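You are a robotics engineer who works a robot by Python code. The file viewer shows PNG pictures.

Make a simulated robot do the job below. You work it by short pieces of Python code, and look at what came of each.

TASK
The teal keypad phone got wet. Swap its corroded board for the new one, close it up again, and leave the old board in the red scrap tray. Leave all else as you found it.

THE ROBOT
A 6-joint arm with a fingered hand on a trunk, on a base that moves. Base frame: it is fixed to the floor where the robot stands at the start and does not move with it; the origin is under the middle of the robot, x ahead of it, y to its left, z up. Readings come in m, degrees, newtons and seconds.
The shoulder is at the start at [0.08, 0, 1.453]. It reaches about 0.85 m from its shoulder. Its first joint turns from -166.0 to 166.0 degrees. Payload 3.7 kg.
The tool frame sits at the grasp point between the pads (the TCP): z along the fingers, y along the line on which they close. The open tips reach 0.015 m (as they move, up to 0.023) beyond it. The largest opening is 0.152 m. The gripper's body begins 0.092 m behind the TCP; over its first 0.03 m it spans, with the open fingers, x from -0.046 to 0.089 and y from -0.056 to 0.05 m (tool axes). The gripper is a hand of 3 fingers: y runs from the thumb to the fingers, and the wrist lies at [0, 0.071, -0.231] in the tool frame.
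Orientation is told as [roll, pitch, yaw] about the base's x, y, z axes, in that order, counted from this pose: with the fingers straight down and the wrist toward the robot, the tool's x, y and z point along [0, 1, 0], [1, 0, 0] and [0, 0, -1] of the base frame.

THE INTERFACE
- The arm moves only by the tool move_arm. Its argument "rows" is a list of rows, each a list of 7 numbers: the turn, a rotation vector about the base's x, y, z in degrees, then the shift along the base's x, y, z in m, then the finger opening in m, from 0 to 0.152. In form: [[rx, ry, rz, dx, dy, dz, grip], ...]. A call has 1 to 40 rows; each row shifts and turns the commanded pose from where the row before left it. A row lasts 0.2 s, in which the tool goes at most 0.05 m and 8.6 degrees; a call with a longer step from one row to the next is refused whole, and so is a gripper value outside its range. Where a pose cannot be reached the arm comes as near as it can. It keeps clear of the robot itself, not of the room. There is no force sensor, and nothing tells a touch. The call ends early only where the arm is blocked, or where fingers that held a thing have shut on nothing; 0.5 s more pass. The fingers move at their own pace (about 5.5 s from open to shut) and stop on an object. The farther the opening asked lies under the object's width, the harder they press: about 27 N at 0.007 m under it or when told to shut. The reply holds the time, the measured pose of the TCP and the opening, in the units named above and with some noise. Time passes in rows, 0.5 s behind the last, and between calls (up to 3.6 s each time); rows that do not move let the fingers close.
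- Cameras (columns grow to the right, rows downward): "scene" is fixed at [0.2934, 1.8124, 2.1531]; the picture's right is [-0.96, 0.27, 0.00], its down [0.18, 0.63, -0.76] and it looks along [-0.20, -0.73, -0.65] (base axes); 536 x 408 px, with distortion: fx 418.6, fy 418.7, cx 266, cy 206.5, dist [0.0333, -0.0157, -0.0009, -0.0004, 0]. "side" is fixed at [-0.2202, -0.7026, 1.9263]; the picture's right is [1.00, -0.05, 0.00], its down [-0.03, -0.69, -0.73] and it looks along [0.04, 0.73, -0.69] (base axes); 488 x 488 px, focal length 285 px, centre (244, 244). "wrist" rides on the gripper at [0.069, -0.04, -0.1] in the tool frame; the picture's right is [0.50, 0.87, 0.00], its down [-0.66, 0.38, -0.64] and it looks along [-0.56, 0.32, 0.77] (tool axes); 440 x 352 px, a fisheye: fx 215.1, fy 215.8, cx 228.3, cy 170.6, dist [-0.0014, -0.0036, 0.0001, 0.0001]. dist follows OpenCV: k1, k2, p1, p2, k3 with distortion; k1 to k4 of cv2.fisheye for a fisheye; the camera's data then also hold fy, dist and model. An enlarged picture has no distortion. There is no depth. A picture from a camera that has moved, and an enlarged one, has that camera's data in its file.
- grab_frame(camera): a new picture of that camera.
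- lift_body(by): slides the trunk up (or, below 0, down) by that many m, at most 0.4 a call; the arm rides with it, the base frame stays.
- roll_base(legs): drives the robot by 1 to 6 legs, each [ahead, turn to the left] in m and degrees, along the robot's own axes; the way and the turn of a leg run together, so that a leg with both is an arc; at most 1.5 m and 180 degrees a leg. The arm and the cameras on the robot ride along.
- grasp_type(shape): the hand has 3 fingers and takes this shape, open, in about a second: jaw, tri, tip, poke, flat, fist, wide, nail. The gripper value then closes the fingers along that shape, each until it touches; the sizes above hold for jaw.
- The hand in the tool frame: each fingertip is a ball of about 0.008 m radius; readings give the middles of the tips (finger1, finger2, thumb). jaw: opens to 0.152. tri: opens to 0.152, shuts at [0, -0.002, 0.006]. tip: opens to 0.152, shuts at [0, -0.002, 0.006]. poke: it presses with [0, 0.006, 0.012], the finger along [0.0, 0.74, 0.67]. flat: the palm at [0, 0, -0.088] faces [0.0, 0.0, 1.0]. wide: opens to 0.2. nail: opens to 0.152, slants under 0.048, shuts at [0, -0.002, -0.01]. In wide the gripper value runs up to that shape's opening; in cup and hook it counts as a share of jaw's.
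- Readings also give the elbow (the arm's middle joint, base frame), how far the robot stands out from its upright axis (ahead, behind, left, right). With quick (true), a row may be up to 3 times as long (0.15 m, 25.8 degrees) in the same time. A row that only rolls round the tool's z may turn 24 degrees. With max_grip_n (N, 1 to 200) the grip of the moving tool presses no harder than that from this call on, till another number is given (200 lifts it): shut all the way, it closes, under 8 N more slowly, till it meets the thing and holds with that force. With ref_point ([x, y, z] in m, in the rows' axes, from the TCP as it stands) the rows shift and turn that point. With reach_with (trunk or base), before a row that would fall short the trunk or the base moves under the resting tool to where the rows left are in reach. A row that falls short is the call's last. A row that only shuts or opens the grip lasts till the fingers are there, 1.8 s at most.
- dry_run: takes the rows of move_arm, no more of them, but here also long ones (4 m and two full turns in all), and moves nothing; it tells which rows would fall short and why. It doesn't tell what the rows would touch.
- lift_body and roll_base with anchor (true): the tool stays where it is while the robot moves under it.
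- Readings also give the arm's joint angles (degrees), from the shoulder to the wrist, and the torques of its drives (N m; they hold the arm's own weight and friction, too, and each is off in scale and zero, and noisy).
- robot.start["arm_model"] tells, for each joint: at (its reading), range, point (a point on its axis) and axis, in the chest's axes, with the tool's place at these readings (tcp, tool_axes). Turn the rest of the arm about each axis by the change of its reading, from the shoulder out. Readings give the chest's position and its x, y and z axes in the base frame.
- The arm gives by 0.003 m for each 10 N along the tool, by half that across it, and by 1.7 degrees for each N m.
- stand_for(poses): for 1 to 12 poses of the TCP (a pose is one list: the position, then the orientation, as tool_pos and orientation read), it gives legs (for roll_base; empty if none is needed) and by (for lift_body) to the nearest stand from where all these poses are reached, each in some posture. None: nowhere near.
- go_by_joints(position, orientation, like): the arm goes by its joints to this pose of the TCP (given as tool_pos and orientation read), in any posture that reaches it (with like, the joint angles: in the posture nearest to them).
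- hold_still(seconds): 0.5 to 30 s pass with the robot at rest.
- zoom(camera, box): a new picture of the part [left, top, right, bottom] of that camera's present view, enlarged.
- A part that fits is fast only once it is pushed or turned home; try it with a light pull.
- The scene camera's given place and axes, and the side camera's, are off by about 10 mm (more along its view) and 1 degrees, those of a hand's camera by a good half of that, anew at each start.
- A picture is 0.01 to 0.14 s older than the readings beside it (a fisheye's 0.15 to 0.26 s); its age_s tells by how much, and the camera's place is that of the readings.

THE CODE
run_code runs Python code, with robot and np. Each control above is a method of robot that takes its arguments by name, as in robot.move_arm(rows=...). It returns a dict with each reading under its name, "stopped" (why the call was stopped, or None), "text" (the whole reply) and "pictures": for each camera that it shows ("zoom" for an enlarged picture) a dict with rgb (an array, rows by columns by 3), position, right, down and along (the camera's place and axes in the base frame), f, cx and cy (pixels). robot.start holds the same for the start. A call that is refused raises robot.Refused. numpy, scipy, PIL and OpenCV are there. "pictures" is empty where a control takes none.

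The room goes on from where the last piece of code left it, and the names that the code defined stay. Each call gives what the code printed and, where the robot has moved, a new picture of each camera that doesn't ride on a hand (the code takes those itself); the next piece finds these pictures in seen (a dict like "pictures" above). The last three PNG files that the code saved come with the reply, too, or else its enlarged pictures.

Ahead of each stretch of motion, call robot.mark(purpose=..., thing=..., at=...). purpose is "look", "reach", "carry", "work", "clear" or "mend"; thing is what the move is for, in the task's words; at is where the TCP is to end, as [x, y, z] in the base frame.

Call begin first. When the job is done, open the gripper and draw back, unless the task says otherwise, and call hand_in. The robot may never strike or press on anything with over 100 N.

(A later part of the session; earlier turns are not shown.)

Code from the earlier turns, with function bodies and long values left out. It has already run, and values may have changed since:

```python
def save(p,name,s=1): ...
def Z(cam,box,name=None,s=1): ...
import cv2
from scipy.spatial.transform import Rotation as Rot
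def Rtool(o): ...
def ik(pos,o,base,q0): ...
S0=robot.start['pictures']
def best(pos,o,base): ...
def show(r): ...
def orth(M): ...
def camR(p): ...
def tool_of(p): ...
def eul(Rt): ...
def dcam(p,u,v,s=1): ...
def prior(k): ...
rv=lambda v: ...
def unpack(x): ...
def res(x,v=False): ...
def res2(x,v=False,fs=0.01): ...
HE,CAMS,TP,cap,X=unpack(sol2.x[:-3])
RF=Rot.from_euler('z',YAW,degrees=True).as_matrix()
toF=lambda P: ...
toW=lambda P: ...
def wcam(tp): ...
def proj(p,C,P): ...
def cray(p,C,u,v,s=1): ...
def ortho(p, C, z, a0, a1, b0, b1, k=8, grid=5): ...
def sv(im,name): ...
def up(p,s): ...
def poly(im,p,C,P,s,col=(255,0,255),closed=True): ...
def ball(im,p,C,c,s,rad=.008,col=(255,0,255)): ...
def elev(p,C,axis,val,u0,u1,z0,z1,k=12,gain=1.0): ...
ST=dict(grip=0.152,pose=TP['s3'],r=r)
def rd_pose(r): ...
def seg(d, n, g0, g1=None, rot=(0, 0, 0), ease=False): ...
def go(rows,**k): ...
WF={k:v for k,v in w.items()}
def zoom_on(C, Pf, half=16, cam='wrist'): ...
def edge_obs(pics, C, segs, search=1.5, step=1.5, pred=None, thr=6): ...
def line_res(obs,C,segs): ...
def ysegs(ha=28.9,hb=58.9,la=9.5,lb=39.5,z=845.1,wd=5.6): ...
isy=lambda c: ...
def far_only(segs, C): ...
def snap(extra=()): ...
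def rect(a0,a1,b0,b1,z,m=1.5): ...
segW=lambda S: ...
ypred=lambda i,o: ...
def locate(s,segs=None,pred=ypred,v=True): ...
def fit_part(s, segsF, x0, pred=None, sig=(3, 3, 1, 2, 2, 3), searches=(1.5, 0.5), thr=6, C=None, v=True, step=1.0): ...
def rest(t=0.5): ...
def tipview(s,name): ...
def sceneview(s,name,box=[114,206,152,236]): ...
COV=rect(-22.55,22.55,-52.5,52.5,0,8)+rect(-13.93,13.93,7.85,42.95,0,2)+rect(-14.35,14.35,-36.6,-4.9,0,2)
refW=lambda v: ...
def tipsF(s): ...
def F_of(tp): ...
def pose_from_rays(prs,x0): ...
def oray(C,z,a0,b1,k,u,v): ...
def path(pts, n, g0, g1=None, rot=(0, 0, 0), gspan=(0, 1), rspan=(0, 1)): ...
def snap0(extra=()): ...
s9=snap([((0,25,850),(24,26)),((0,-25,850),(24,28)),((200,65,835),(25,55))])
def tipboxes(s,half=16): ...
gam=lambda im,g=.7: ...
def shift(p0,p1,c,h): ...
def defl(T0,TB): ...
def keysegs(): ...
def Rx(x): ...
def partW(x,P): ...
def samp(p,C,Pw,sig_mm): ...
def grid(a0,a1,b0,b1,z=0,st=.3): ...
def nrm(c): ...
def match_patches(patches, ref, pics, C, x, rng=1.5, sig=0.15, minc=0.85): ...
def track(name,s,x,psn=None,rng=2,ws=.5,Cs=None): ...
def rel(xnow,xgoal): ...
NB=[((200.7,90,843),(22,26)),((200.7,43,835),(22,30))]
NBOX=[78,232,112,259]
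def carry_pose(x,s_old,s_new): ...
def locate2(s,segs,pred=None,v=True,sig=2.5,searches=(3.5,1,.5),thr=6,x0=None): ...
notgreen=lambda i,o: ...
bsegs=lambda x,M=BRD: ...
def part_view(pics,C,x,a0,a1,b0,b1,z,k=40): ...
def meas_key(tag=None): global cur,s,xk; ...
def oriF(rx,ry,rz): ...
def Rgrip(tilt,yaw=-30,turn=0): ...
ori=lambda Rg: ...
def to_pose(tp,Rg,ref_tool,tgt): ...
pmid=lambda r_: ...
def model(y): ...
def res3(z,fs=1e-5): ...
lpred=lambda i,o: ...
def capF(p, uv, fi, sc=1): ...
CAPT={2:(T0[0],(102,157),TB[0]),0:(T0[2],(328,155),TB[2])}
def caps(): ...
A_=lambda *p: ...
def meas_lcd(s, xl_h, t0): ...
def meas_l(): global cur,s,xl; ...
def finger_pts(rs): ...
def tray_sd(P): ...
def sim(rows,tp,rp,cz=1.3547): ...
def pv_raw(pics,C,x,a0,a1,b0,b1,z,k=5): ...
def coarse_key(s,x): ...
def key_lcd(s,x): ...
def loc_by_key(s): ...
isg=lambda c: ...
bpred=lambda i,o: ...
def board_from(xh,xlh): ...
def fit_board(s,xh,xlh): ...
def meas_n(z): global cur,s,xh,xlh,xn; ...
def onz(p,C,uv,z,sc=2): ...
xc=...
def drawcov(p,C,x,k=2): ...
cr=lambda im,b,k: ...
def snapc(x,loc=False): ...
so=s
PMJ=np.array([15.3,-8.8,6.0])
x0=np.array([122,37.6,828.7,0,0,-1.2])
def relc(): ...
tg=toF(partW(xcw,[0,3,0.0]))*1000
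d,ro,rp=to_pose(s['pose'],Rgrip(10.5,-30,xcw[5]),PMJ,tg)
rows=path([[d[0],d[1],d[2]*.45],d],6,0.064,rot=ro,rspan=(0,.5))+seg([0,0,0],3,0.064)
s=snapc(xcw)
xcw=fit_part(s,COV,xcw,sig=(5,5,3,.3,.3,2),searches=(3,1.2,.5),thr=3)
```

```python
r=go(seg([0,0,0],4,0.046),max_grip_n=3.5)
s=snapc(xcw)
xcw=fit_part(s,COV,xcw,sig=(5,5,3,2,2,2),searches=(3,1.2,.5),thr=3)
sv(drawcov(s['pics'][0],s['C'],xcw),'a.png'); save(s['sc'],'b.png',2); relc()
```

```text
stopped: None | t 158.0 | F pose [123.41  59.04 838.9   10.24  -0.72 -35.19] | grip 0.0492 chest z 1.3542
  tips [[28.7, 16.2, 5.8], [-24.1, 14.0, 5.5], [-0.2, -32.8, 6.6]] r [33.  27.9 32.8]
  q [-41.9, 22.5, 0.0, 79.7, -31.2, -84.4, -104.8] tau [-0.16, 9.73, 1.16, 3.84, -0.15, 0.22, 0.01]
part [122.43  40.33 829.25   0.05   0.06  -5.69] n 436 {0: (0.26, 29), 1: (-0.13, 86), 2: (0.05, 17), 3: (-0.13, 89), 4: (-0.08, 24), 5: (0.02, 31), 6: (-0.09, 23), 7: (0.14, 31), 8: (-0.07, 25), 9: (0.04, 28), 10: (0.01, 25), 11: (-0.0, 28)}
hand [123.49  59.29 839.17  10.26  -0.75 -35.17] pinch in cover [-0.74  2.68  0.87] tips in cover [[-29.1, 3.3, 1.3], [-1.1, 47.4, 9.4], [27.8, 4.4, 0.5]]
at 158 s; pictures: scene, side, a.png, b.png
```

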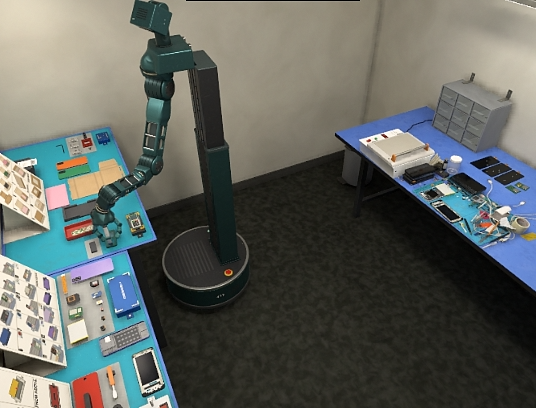

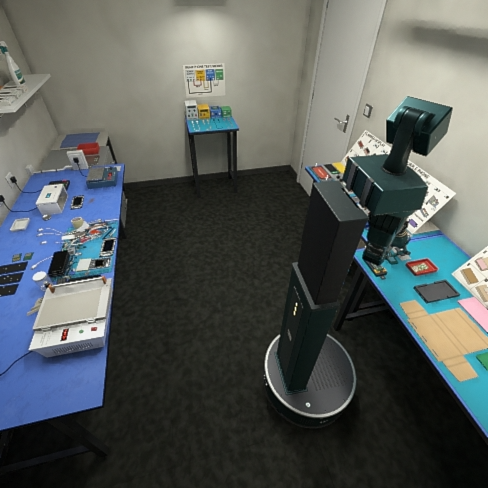

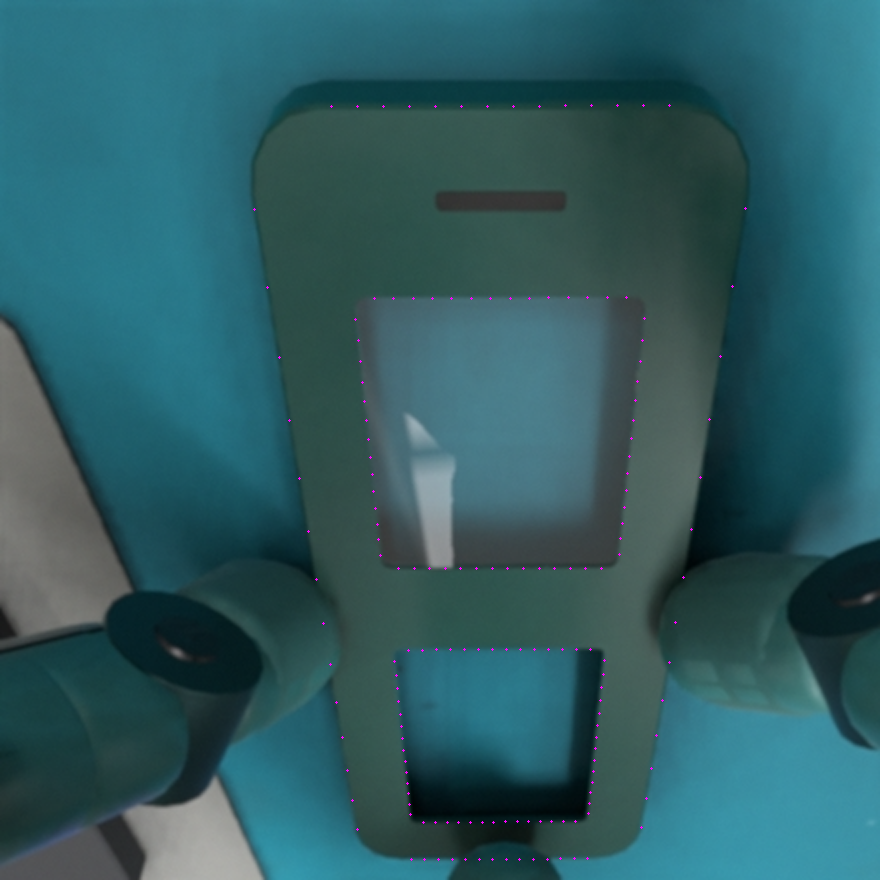

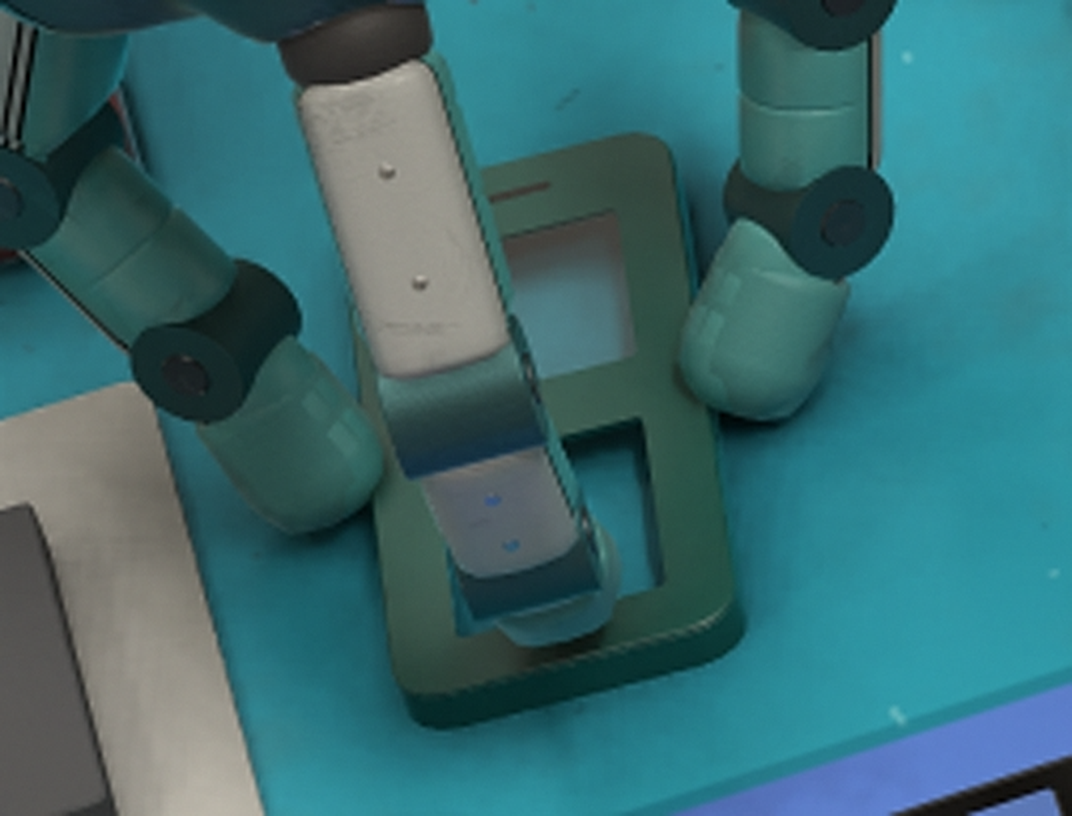

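```python
robot.mark(purpose='carry',thing='front cover of the phone',at=toW([0,0.019,0.865]).tolist())
so=s
r=go(seg([0,0,12],7,0.046,ease=True)+seg([0,0,0],2,0.046))
x0=carry_pose(xcw,so,snap0()); s=snapc(x0)
xcw=fit_part(s,COV,x0,sig=(5,5,3,3,3,2),searches=(3,1.2,.5),thr=3)
sv(drawcov(s['pics'][0],s['C'],xcw),'a.png'); save(s['sc'],'b.png',2); relc()
```

```text
stopped: None | t 159.9 | F pose [122.73  58.15 849.3   10.21  -0.58 -35.21] | grip 0.0441 chest z 1.3542
  tips [[26.5, 14.8, 6.2], [-26.4, 15.2, 6.5], [0.1, -31.7, 6.6]] r [30.4 30.5 31.7]
  q [-41.9, 22.4, 0.0, 82.2, -30.9, -86.6, -106.1] tau [0.42, 11.35, 0.97, 4.69, -0.57, 0.41, -0.01]
part [121.31  37.6  838.66   2.4    7.16  -5.58] n 306 {0: (-0.1, 29), 1: (-0.01, 80), 2: (-0.08, 14), 3: (0.04, 60), 4: (0.04, 8), 5: (-0.03, 28), 6: (0.07, 9), 7: (0.38, 3), 8: (0.18, 20), 9: (0.02, 28), 10: (0.19, 3), 11: (-0.02, 24)}
hand [122.19  58.53 849.88  10.24  -0.58 -35.2 ] pinch in cover [-1.4   4.69  1.85] tips in cover [[-27.3, 6.6, -1.2], [-2.4, 52.4, 8.1], [25.9, 6.7, 4.8]]
at 160 s; pictures: scene, side, a.png, b.png
```

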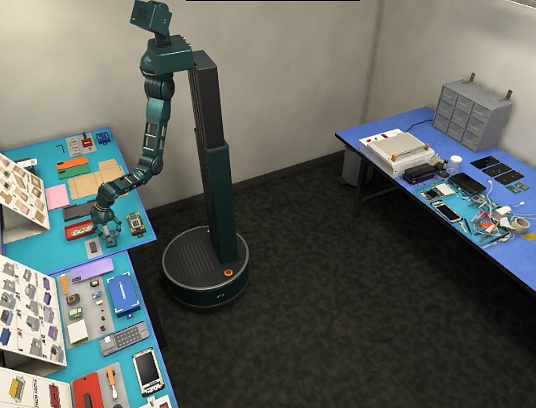

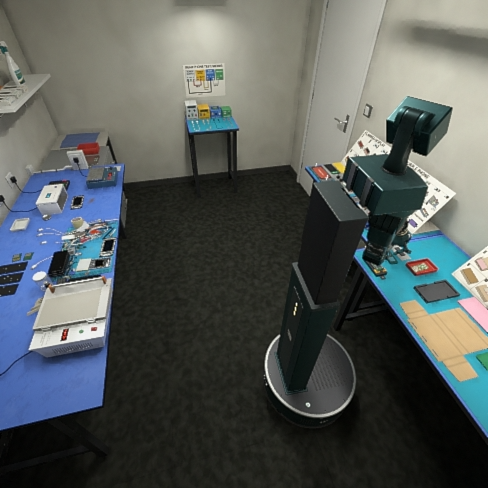

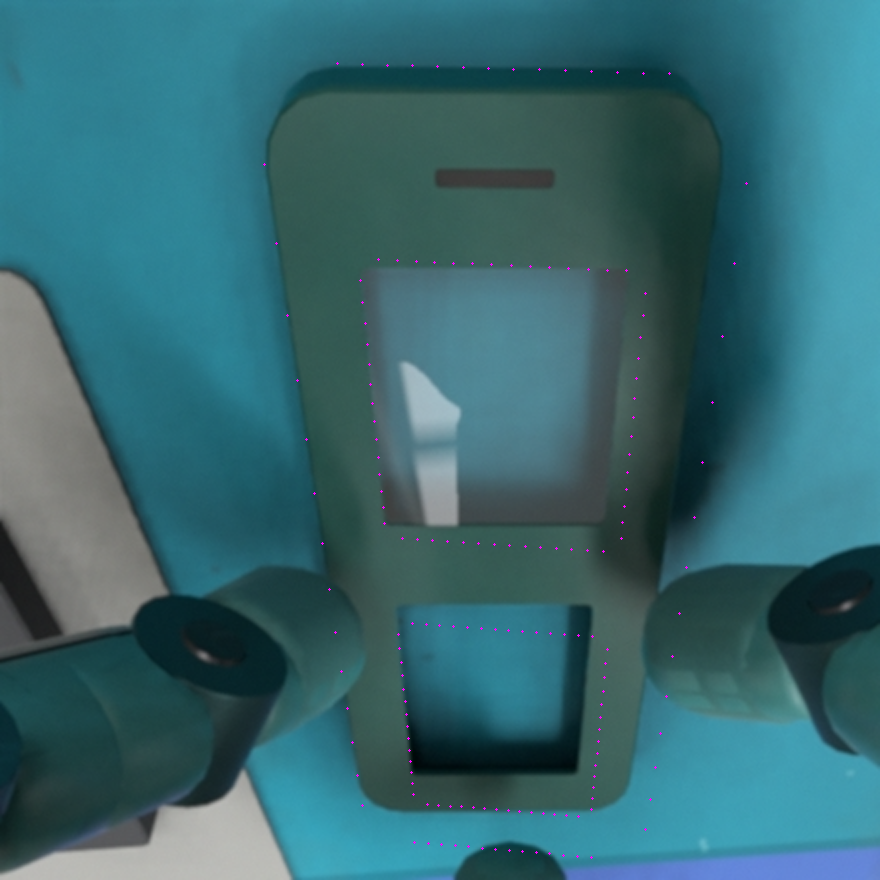

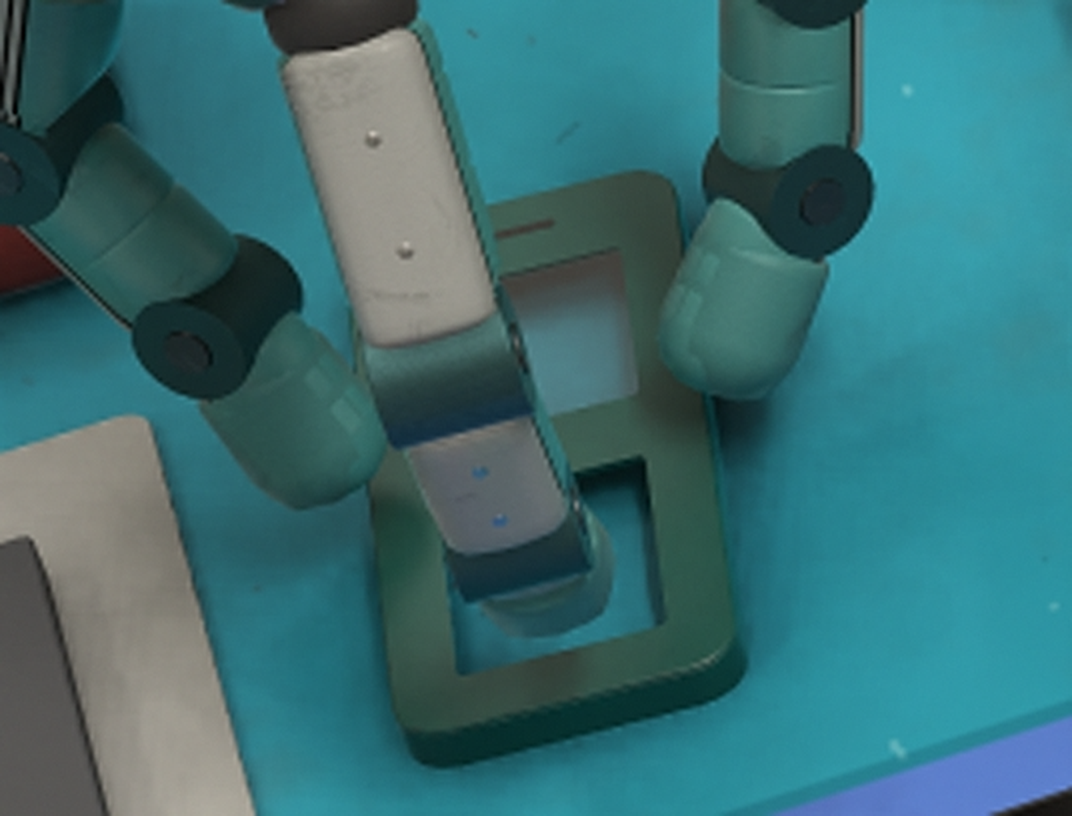

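```python
s_grip2=so
x0=np.array([122,39.5,829.3,0,0,-5.5]); s=snapc(x0)
xcw=fit_part(s,COV,x0,sig=(5,5,3,.3,.3,2),searches=(3,1.2,.5),thr=3); relc()
xcs=fit_part(dict(pics=[s['sc']],C=CAMS['scene']),COV,[121,40.5,830.5,0,0,-5.5],sig=(5,5,.01,.01,.01,5),searches=(2,.8,.4),thr=3)
off=toW(xcs[:3]/1000)-toW(xcw[:3]/1000); print(off)
ims=[];ims2=[]
for fi in (2,1,0):
    Pt=s['pose'][0]+s['pose'][1]@np.array(ST['r']['fingertips'][fi])
    p=zoom_on(s['C'],toF(Pt)*1000,15); im=gam(up(p,1),.7); ball(im,p,s['C'],Pt,1); ims.append(im)
    uv=proj(S0['scene'],CAMS['scene'],Pt+off); p=Z('scene',[int(round(uv[0]))-5,int(round(uv[1]))-5,int(round(uv[0]))+5,int(round(uv[1]))+4]); im=gam(up(p,1),.7); ball(im,p,CAMS['scene'],Pt+off,1); ims2.append(im)
sv(np.hstack(ims),'a.png'); sv(np.hstack(ims2),'b.png')
uv=proj(S0['side'],CAMS['side'],s['pose'][0]); print(uv)
p=Z('side',[int(uv[0])-14,int(uv[1])-14,int(uv[0])+14,int(uv[1])+14]); sv(gam(up(p,2),.7),'c.png')
```

```text
part [122.47  40.87 829.71  -0.19   0.02  -5.97] n 437 {0: (0.31, 29), 1: (-0.11, 78), 2: (0.01, 29), 3: (-0.15, 85), 4: (-0.12, 24), 5: (0.07, 31), 6: (-0.08, 24), 7: (0.11, 31), 8: (-0.06, 25), 9: (0.1, 28), 10: (0.06, 25), 11: (0.08, 28)}
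hand [122.19  58.53 849.88  10.24  -0.58 -35.2 ] pinch in cover [-1.99  1.19 11.14] tips in cover [[-28.0, 3.0, 11.5], [-2.5, 48.6, 19.4], [25.4, 3.4, 10.7]]
part [120.33  42.48 830.5   -0.     0.    -5.75] n 377 {0: (0.16, 18), 1: (0.06, 85), 2: (-0.14, 15), 3: (0.01, 85), 4: (-0.07, 12), 5: (0.02, 31), 6: (-0.04, 24), 7: (0.07, 31), 8: (-0.17, 18), 9: (0.09, 10), 10: (0.03, 20), 11: (0.02, 28)}
[-0.0024  0.0012  0.0008]
[389.4443 251.2903]
at 160 s; pictures: a.png, b.png, c.png
```

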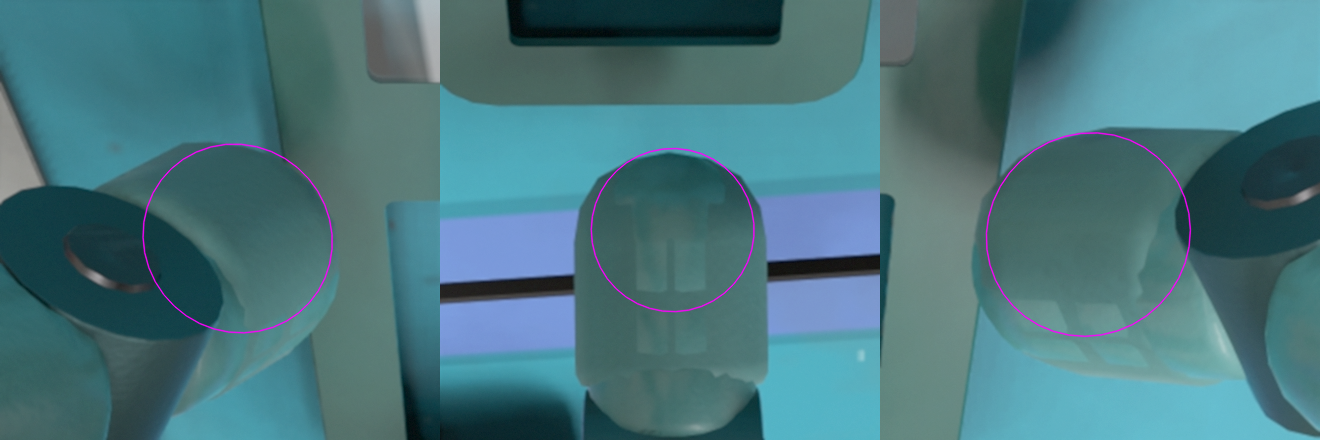

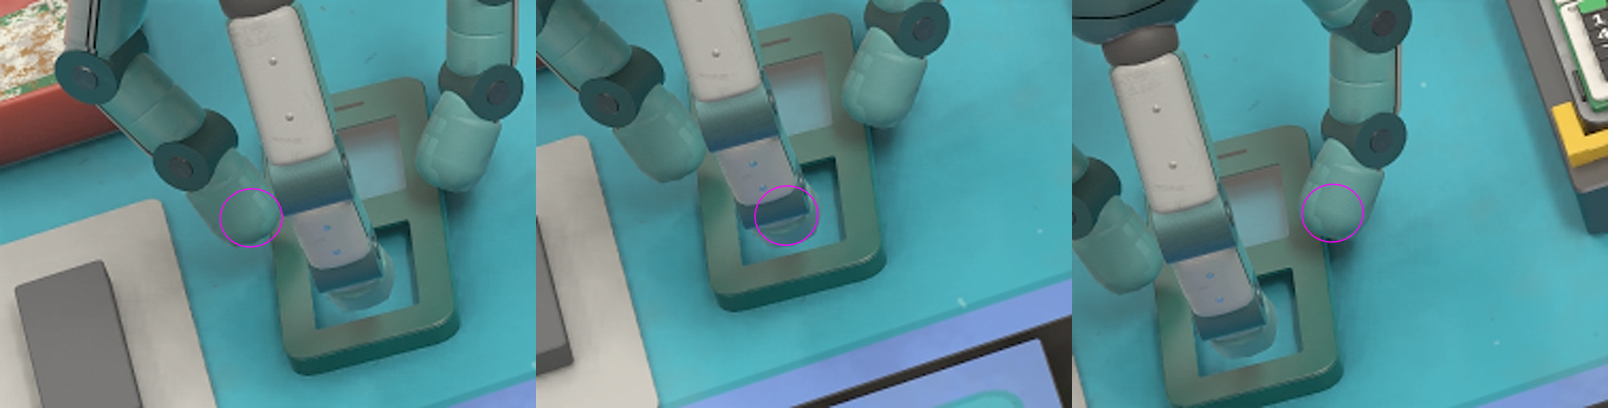

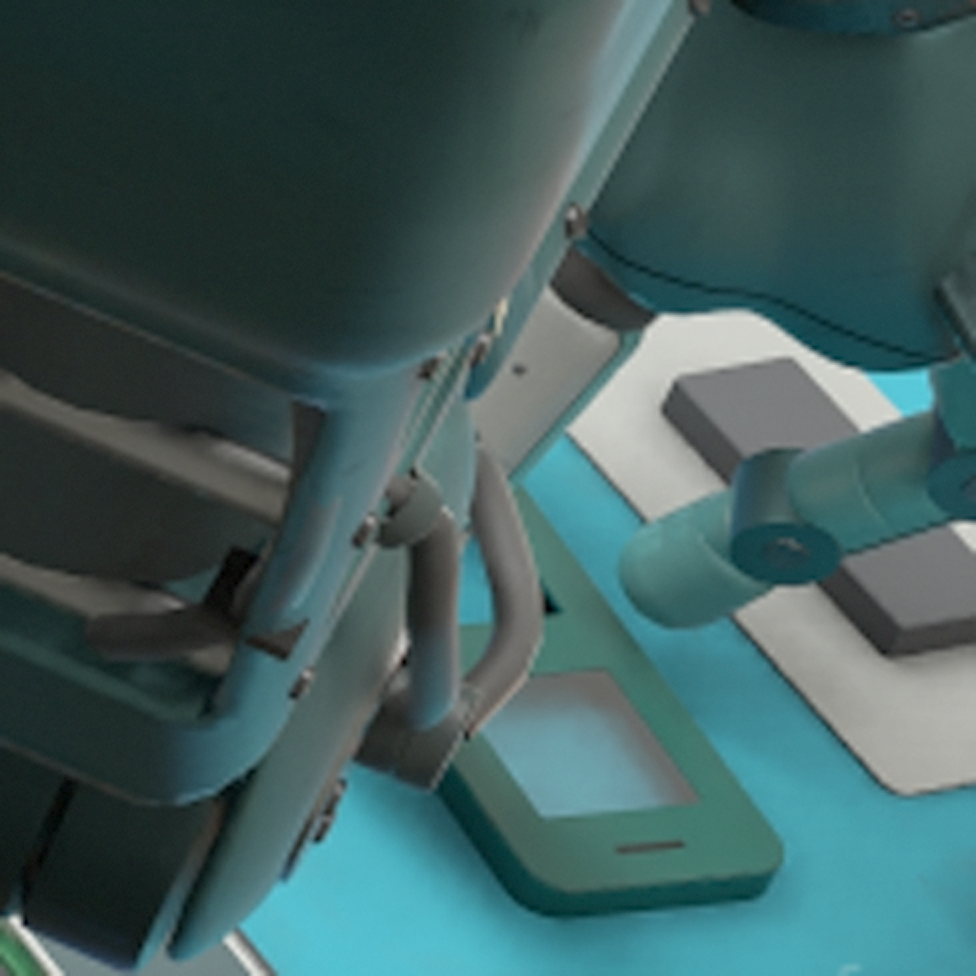

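```python
print({k:(v[1],v[2]) for k,v in CAPT.items()})
sv(gam(up(s9['w'],3),.7),'a.png'); sv(gam(up(s['w'],3),.7),'b.png'); sv(gam(up(robot.start['pictures']['wrist'],3),.7),'c.png') if 'wrist' in robot.start['pictures'] else sv(gam(up(WF,3),.7),'c.png')
print(s9['r']['fingertips'])
```

```text
{2: ((102, 157), [134, 102, 210, 178]), 0: ((328, 155), [249, 102, 325, 178])}
[[0.073, 0.0421, 0.0056], [-0.0714, 0.0417, 0.006], [0.0001, -0.083, 0.0057]]
at 160 s; pictures: a.png, b.png, c.png
```

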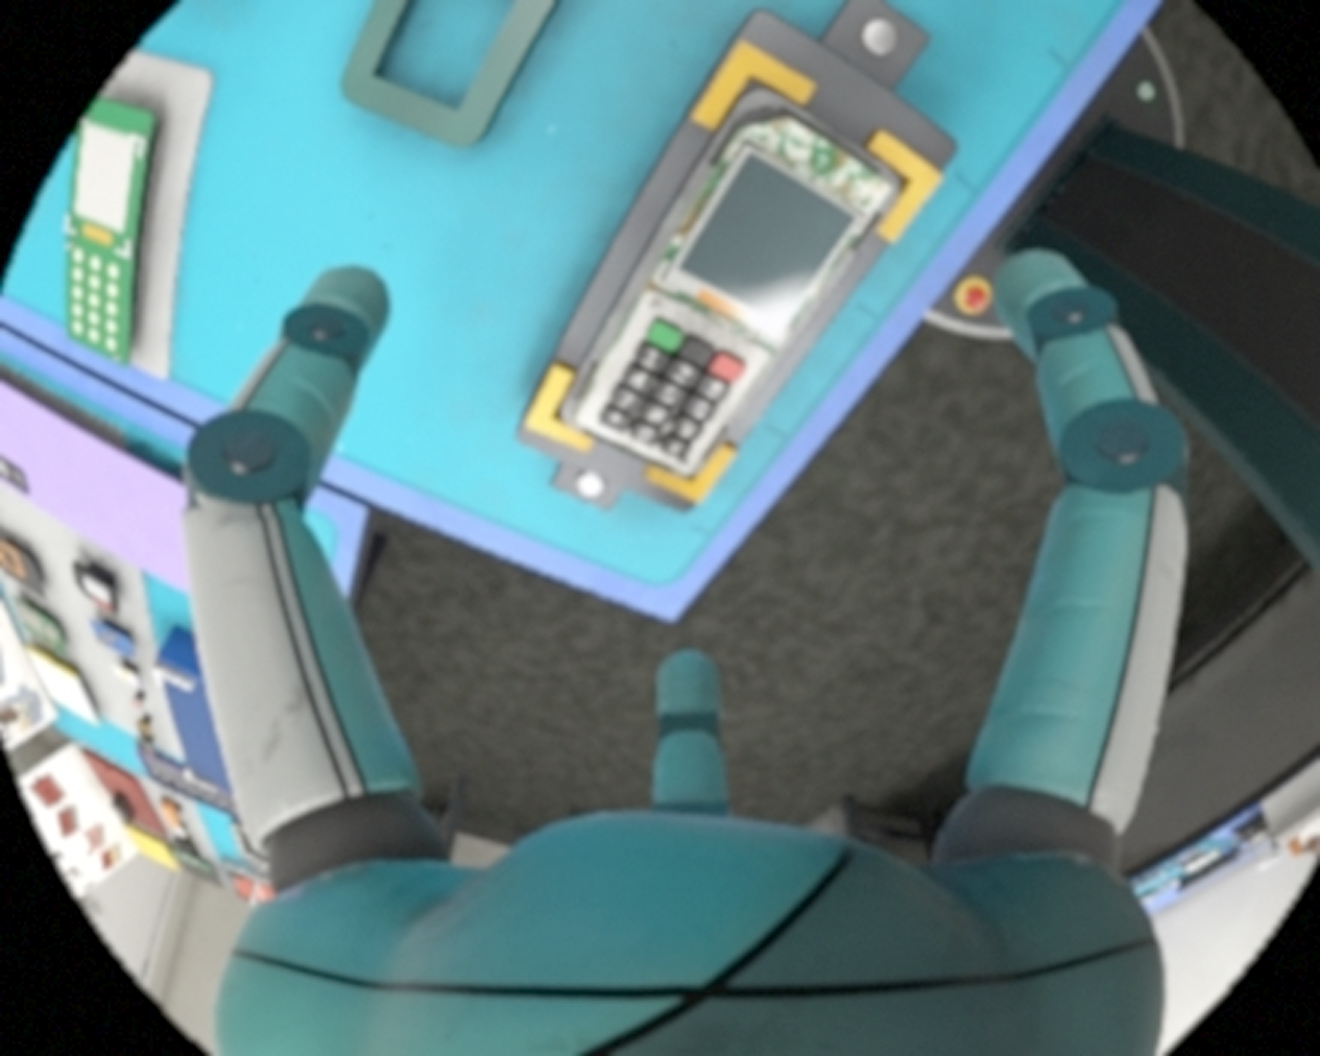

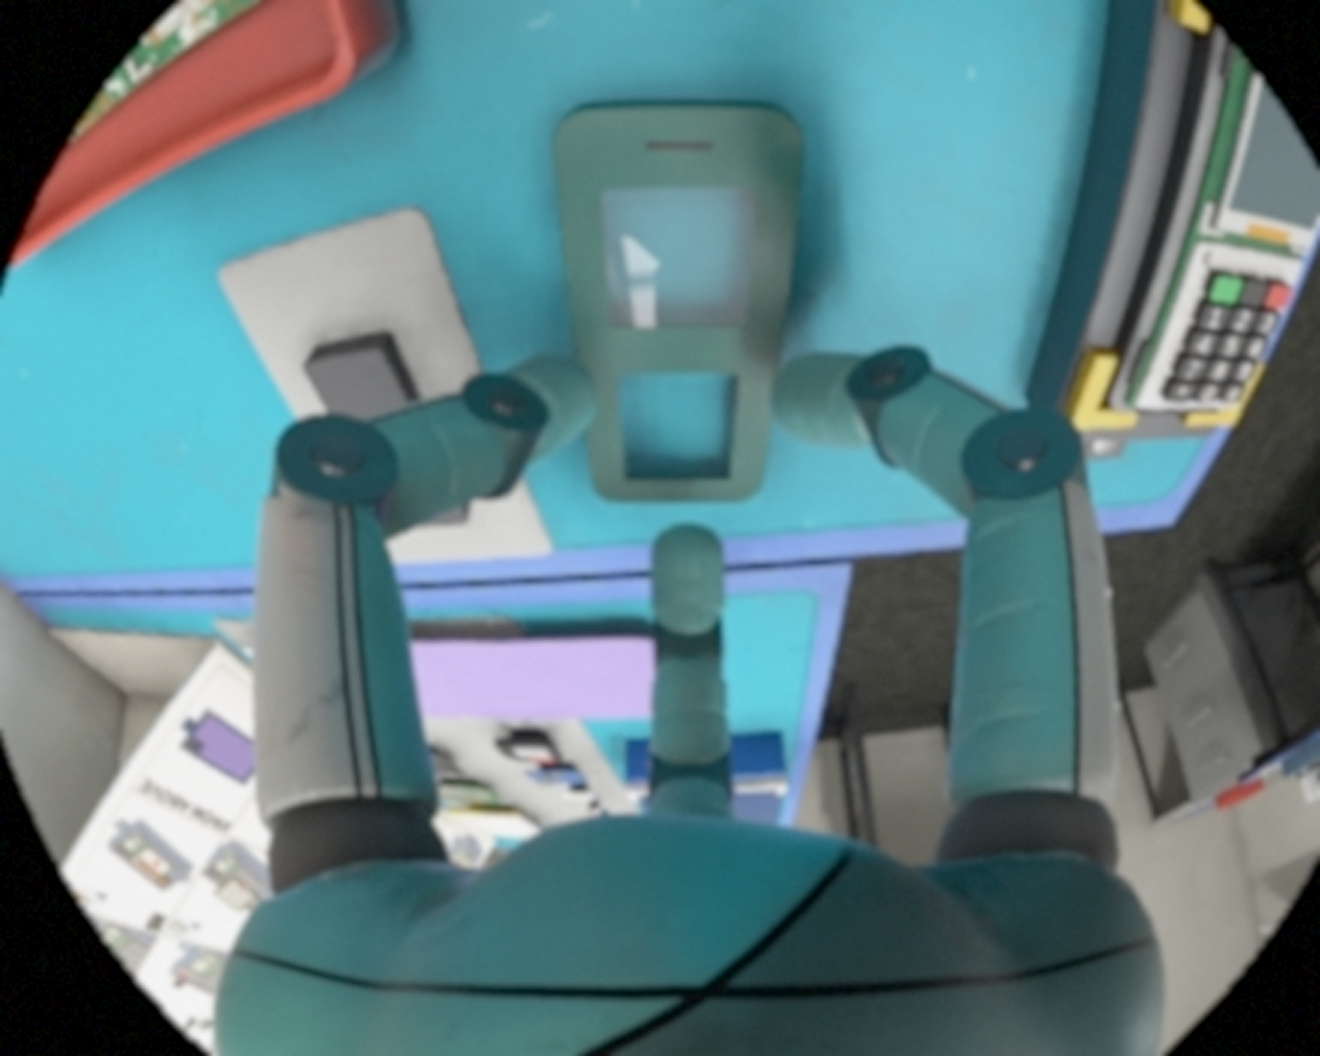

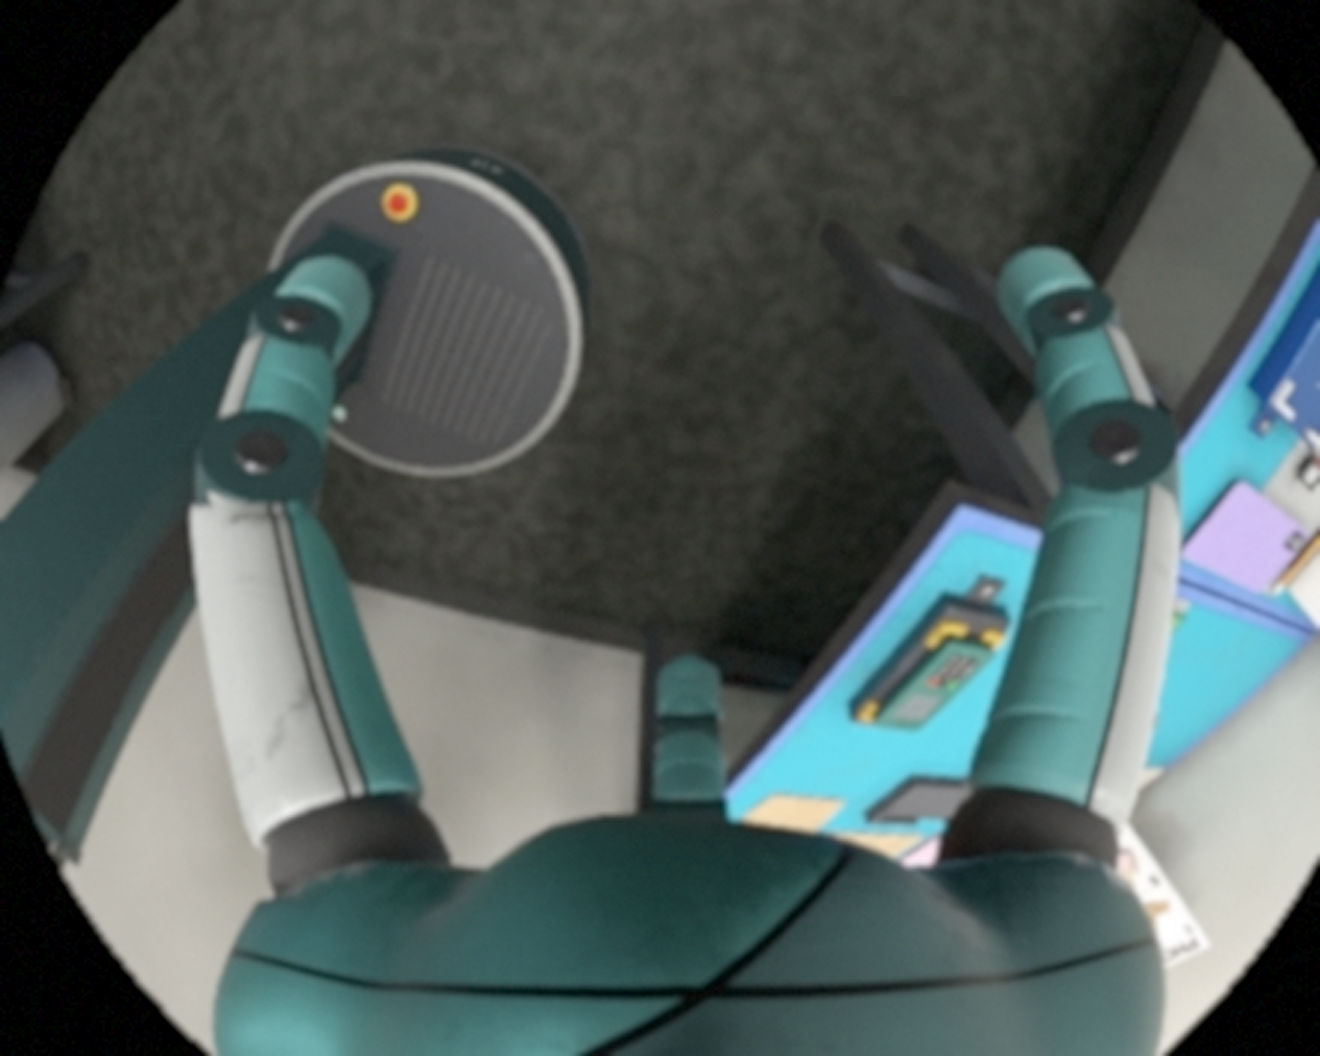

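```python
def slant(p,uv,fi,tips,sc=3):
    c=capF(p,uv,fi,sc); t=np.array(tips[fi])*1000; t=np.array([np.hypot(*t[:2]),t[2]]); d=t-c
    print(fi,'cap',c.round(1),'tip',t.round(1),'len',np.hypot(*d).round(1),'slant',np.degrees(np.arctan2(-d[0],d[1])).round(1))
print('start');p=robot.start['pictures']['wrist']
slant(p,(296,315),2,robot.start['fingertips']); slant(p,(1071,309),0,robot.start['fingertips']); print(capF(p,(262,453),2,3),capF(p,(1116,443),0,3))
print('nail open'); slant(s9['w'],(324,328),2,s9['r']['fingertips']); slant(s9['w'],(1074,310),0,s9['r']['fingertips'])
print('now'); slant(s['w'],(505,401),2,s['r']['fingertips']); slant(s['w'],(888,373),0,s['r']['fingertips']); print(capF(s['w'],(338,458),2,3),capF(s['w'],(1023,453),0,3))
ims=[]
for k in ['s4','s5','s7','s_grip2','s_seat','s10']:
    im=gam(cv2.resize(globals()[k]['w']['rgb'][90:190,100:360],None,fx=3,fy=3,interpolation=cv2.INTER_CUBIC),.7); cv2.putText(im,k,(5,20),0,.7,(255,255,0),2); ims.append(im)
sv(np.vstack([np.hstack(ims[i:i+2]) for i in range(0,6,2)]),'a.png')
```

```text
start
2 cap [ 81.6 -18.3] tip [83.6  5.7] len 24.1 slant -4.7
0 cap [ 80.2 -17.4] tip [84.1  6.6] len 24.3 slant -9.2
[ 69.1551 -50.8765] [ 69.0541 -50.3323]
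nail open
2 cap [ 75.6 -18.6] tip [83.   5.7] len 25.4 slant -16.9
0 cap [ 80.5 -18. ] tip [84.3  5.6] len 23.9 slant -9.1
now
2 cap [ 41.2 -17.2] tip [31.7  6.6] len 25.6 slant 21.7
0 cap [ 45.3 -11.8] tip [30.4  6.2] len 23.4 slant 39.7
[ 59.6225 -45.9486] [ 57.0131 -44.5514]
at 160 s; pictures: a.png
```

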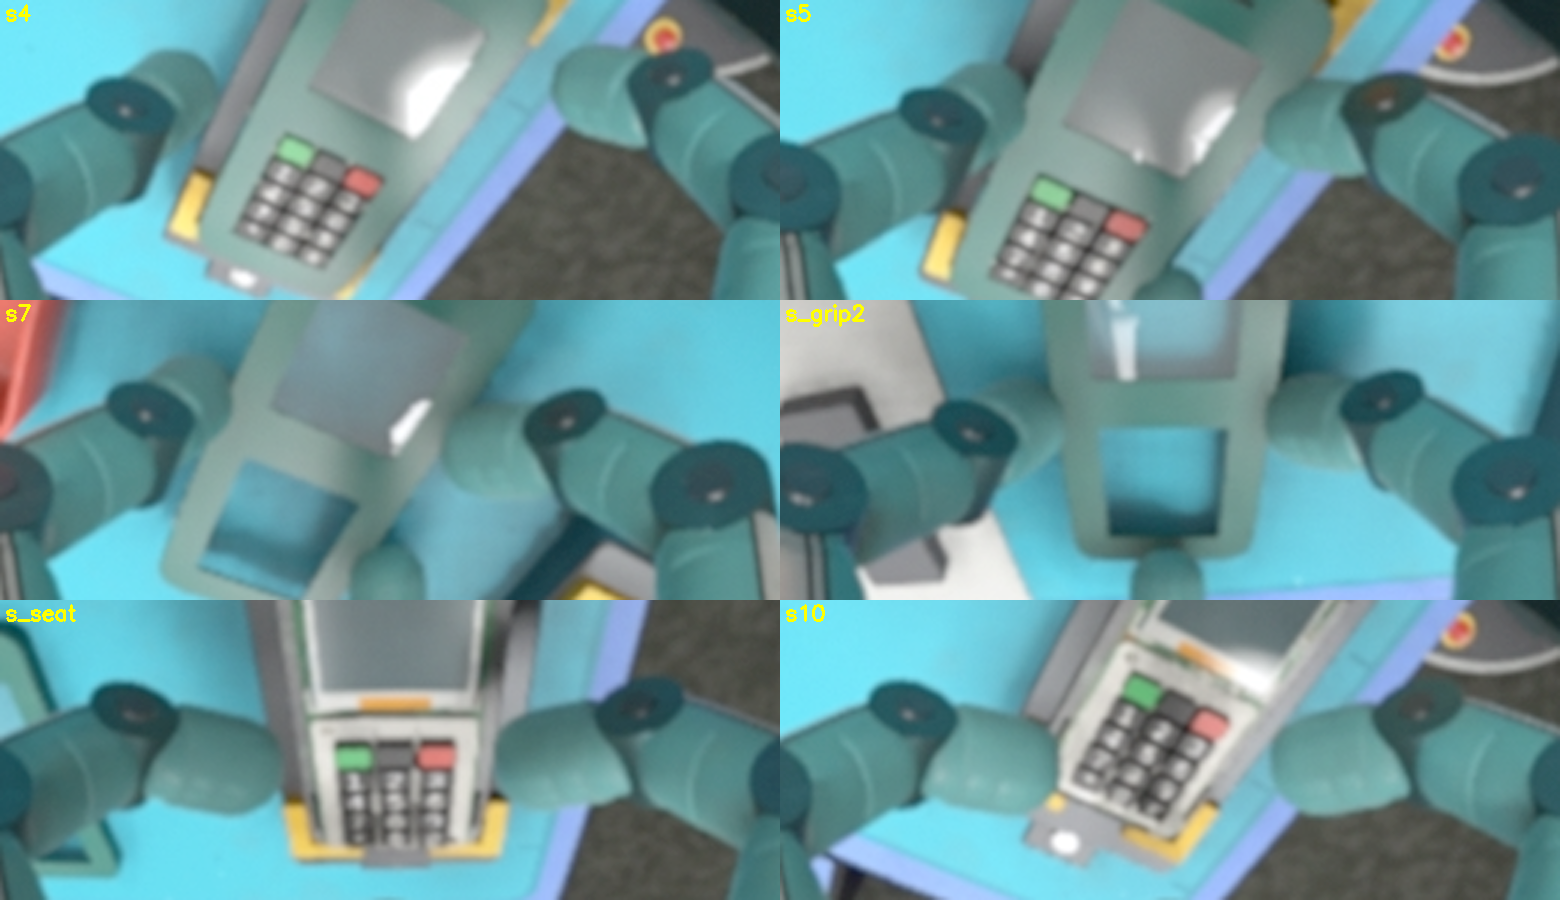

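```python
for k,uv2,uv0 in [('s10',(910-780,706-600),(1420-780,706-600)),('s4',(128,104),(672,76))]:
    sk=globals()[k]; print(k); slant(sk['w'],(uv2[0]+300,uv2[1]+270),2,sk['r']['fingertips']); slant(sk['w'],(uv0[0]+300,uv0[1]+270),0,sk['r']['fingertips'])
p=Z('scene',[78,232,112,260]); sv(ortho(p,CAMS['scene'],.829,150,250,-10,120,k=6),'a.png'); save(p,'b.png',2)
print(NB if np.size(NB)<20 else '', NBOX)
PML=np.array([0,34.7,6.0])
def Rlen(turn,tilt=-4.5): return Rot.from_euler('z',turn,degrees=True).as_matrix()@Rot.from_euler('y',tilt,degrees=True).as_matrix()
tg=toF(partW(xcw,[0,0,11]))*1000
d,ro,rp=to_pose(s['pose'],Rlen(xcw[5]),PML,tg); print(d,ro)
rows=path([[d[0]*.5,d[1]*.5,d[2]*.3+3],d],14,0.046,0.131,rot=ro)
sim(rows,s['pose'],rp)
d,ro,rp=to_pose(s['pose'],Rlen(0),PML,[0,0,855]); sim(path([d*.5,d],14,0.046,0.131,rot=ro),s['pose'],rp)
```

```text
s10
2 cap [ 54.6 -19.3] tip [ 32.8 -10.3] len 23.6 slant 67.6
0 cap [ 52.9 -19.4] tip [32.  -9.7] len 23.0 slant 65.0
s4
2 cap [ 55.1 -19. ] tip [50.1  6.2] len 25.7 slant 11.3
0 cap [ 60.8 -15.2] tip [47.9  5.9] len 24.7 slant 31.5
Traceback (most recent call last):
  File "code110", line 5, in <module>
    print(NB if np.size(NB)<20 else '', NBOX)
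                ~~~~~~~^^^^
ValueError: setting an array element with a sequence. The requested array has an inhomogeneous shape after 2 dimensions. The detected shape was (2, 2) + inhomogeneous part.
at 160 s; pictures: a.png, b.png
```

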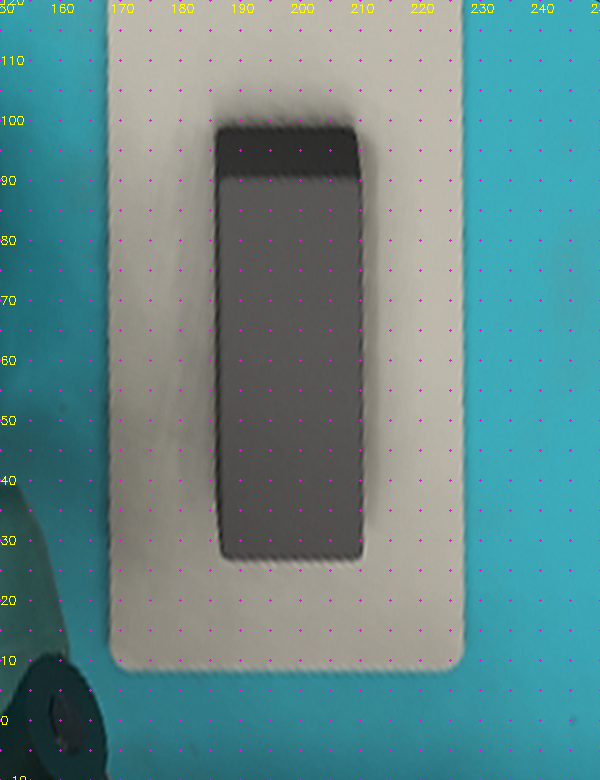

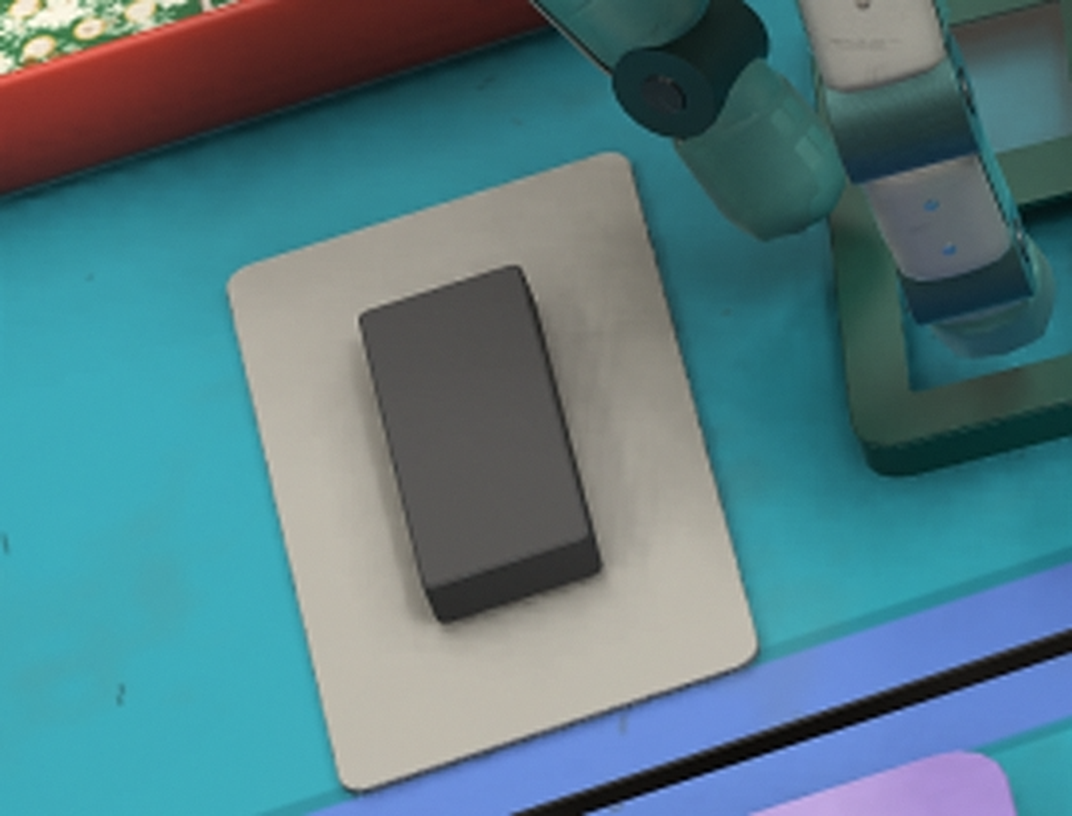

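```python
PML=np.array([0,34.7,6.0]); PMJ=PML
def Rlen(turn,tilt=-4.0): return Rot.from_euler('z',turn,degrees=True).as_matrix()@Rot.from_euler('y',tilt,degrees=True).as_matrix()
d,ro,rp=to_pose(s['pose'],Rlen(0),PML,[0,0,855]); sim(path([d*.5,d],14,0.046,0.131,rot=ro),s['pose'],rp)
Rt=RF@Rlen(xcw[5])@Rtool([0,0,180]); tcp=toF(partW(xcw,[0,0,11])-Rt@PML/1000)*1000; print(tcp)
d,ro,rp=to_pose(s['pose'],Rlen(xcw[5]),[0,0,0],tcp); print(d,ro)
rows=path([[d[0]*.5,d[1]*.5,d[2]*.3+5],d],16,0.046,0.131,rot=ro)+seg([0,0,0],3,0.131)
sim(rows,s['pose'],[0,0,0])
robot.mark(purpose='mend',thing='front cover of the phone',at=toW((tcp-[0,0,11])/1000).tolist())
r=go(rows,max_grip_n=8)
s=snapc(xcw)
xcw=fit_part(s,COV,xcw,sig=(5,5,3,.3,.3,2),searches=(3,1.2,.5),thr=3)
sv(drawcov(s['w'],s['C'],xcw,3),'a.png'); save(Z('scene',[84,224,126,256]),'b.png',2); relc()
```

```text
margin 28.9 err 0.0 end q [ -47.    2.    0.  112.  -29.  -80. -140.] [ 34.2  -0.  863.4  -0.   -4.   -0. ] max turn 3.467863050391725
[156.4909  37.3482 849.1135]
[ 34.3012 -21.1784  -0.7714] [-11.5813  -5.8188  28.8486]
margin 29.2 err 0.0 end q [ -40.   22.    0.   80.  -30.  -70. -135.] [156.5  37.3 849.1  -0.4  -4.   -6. ] max turn 2.5862413364792003
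stopped: None | t 163.8 | F pose [157.55  37.94 847.8   -0.3   -3.89  -5.86] | grip 0.1289 chest z 1.3542
  tips [[62.7, 36.4, 6.2], [-63.1, 36.9, 5.4], [-0.7, -73.9, 5.4]] r [72.5 73.1 73.9]
  q [-39.9, 22.3, 0.0, 80.3, -29.9, -70.0, -135.2] tau [0.27, 11.42, 1.26, 4.82, -0.62, 0.54, 0.02]
part [122.24  41.62 828.71   0.34   0.48  -6.07] n 452 {0: (0.12, 29), 1: (-0.0, 89), 2: (0.03, 29), 3: (0.01, 89), 4: (-0.02, 24), 5: (0.0, 31), 6: (-0.09, 24), 7: (-0.0, 31), 8: (-0.11, 25), 9: (-0.05, 28), 10: (0.06, 25), 11: (-0.01, 28)}
hand [156.91  38.04 848.63  -0.24  -3.81  -5.93] pinch in cover [ 0.54  0.1  11.63] tips in cover [[-1.0, -62.6, 11.4], [-1.8, 63.2, 11.8], [108.8, 1.1, 20.4]]
at 164 s; pictures: scene, side, a.png, b.png
```

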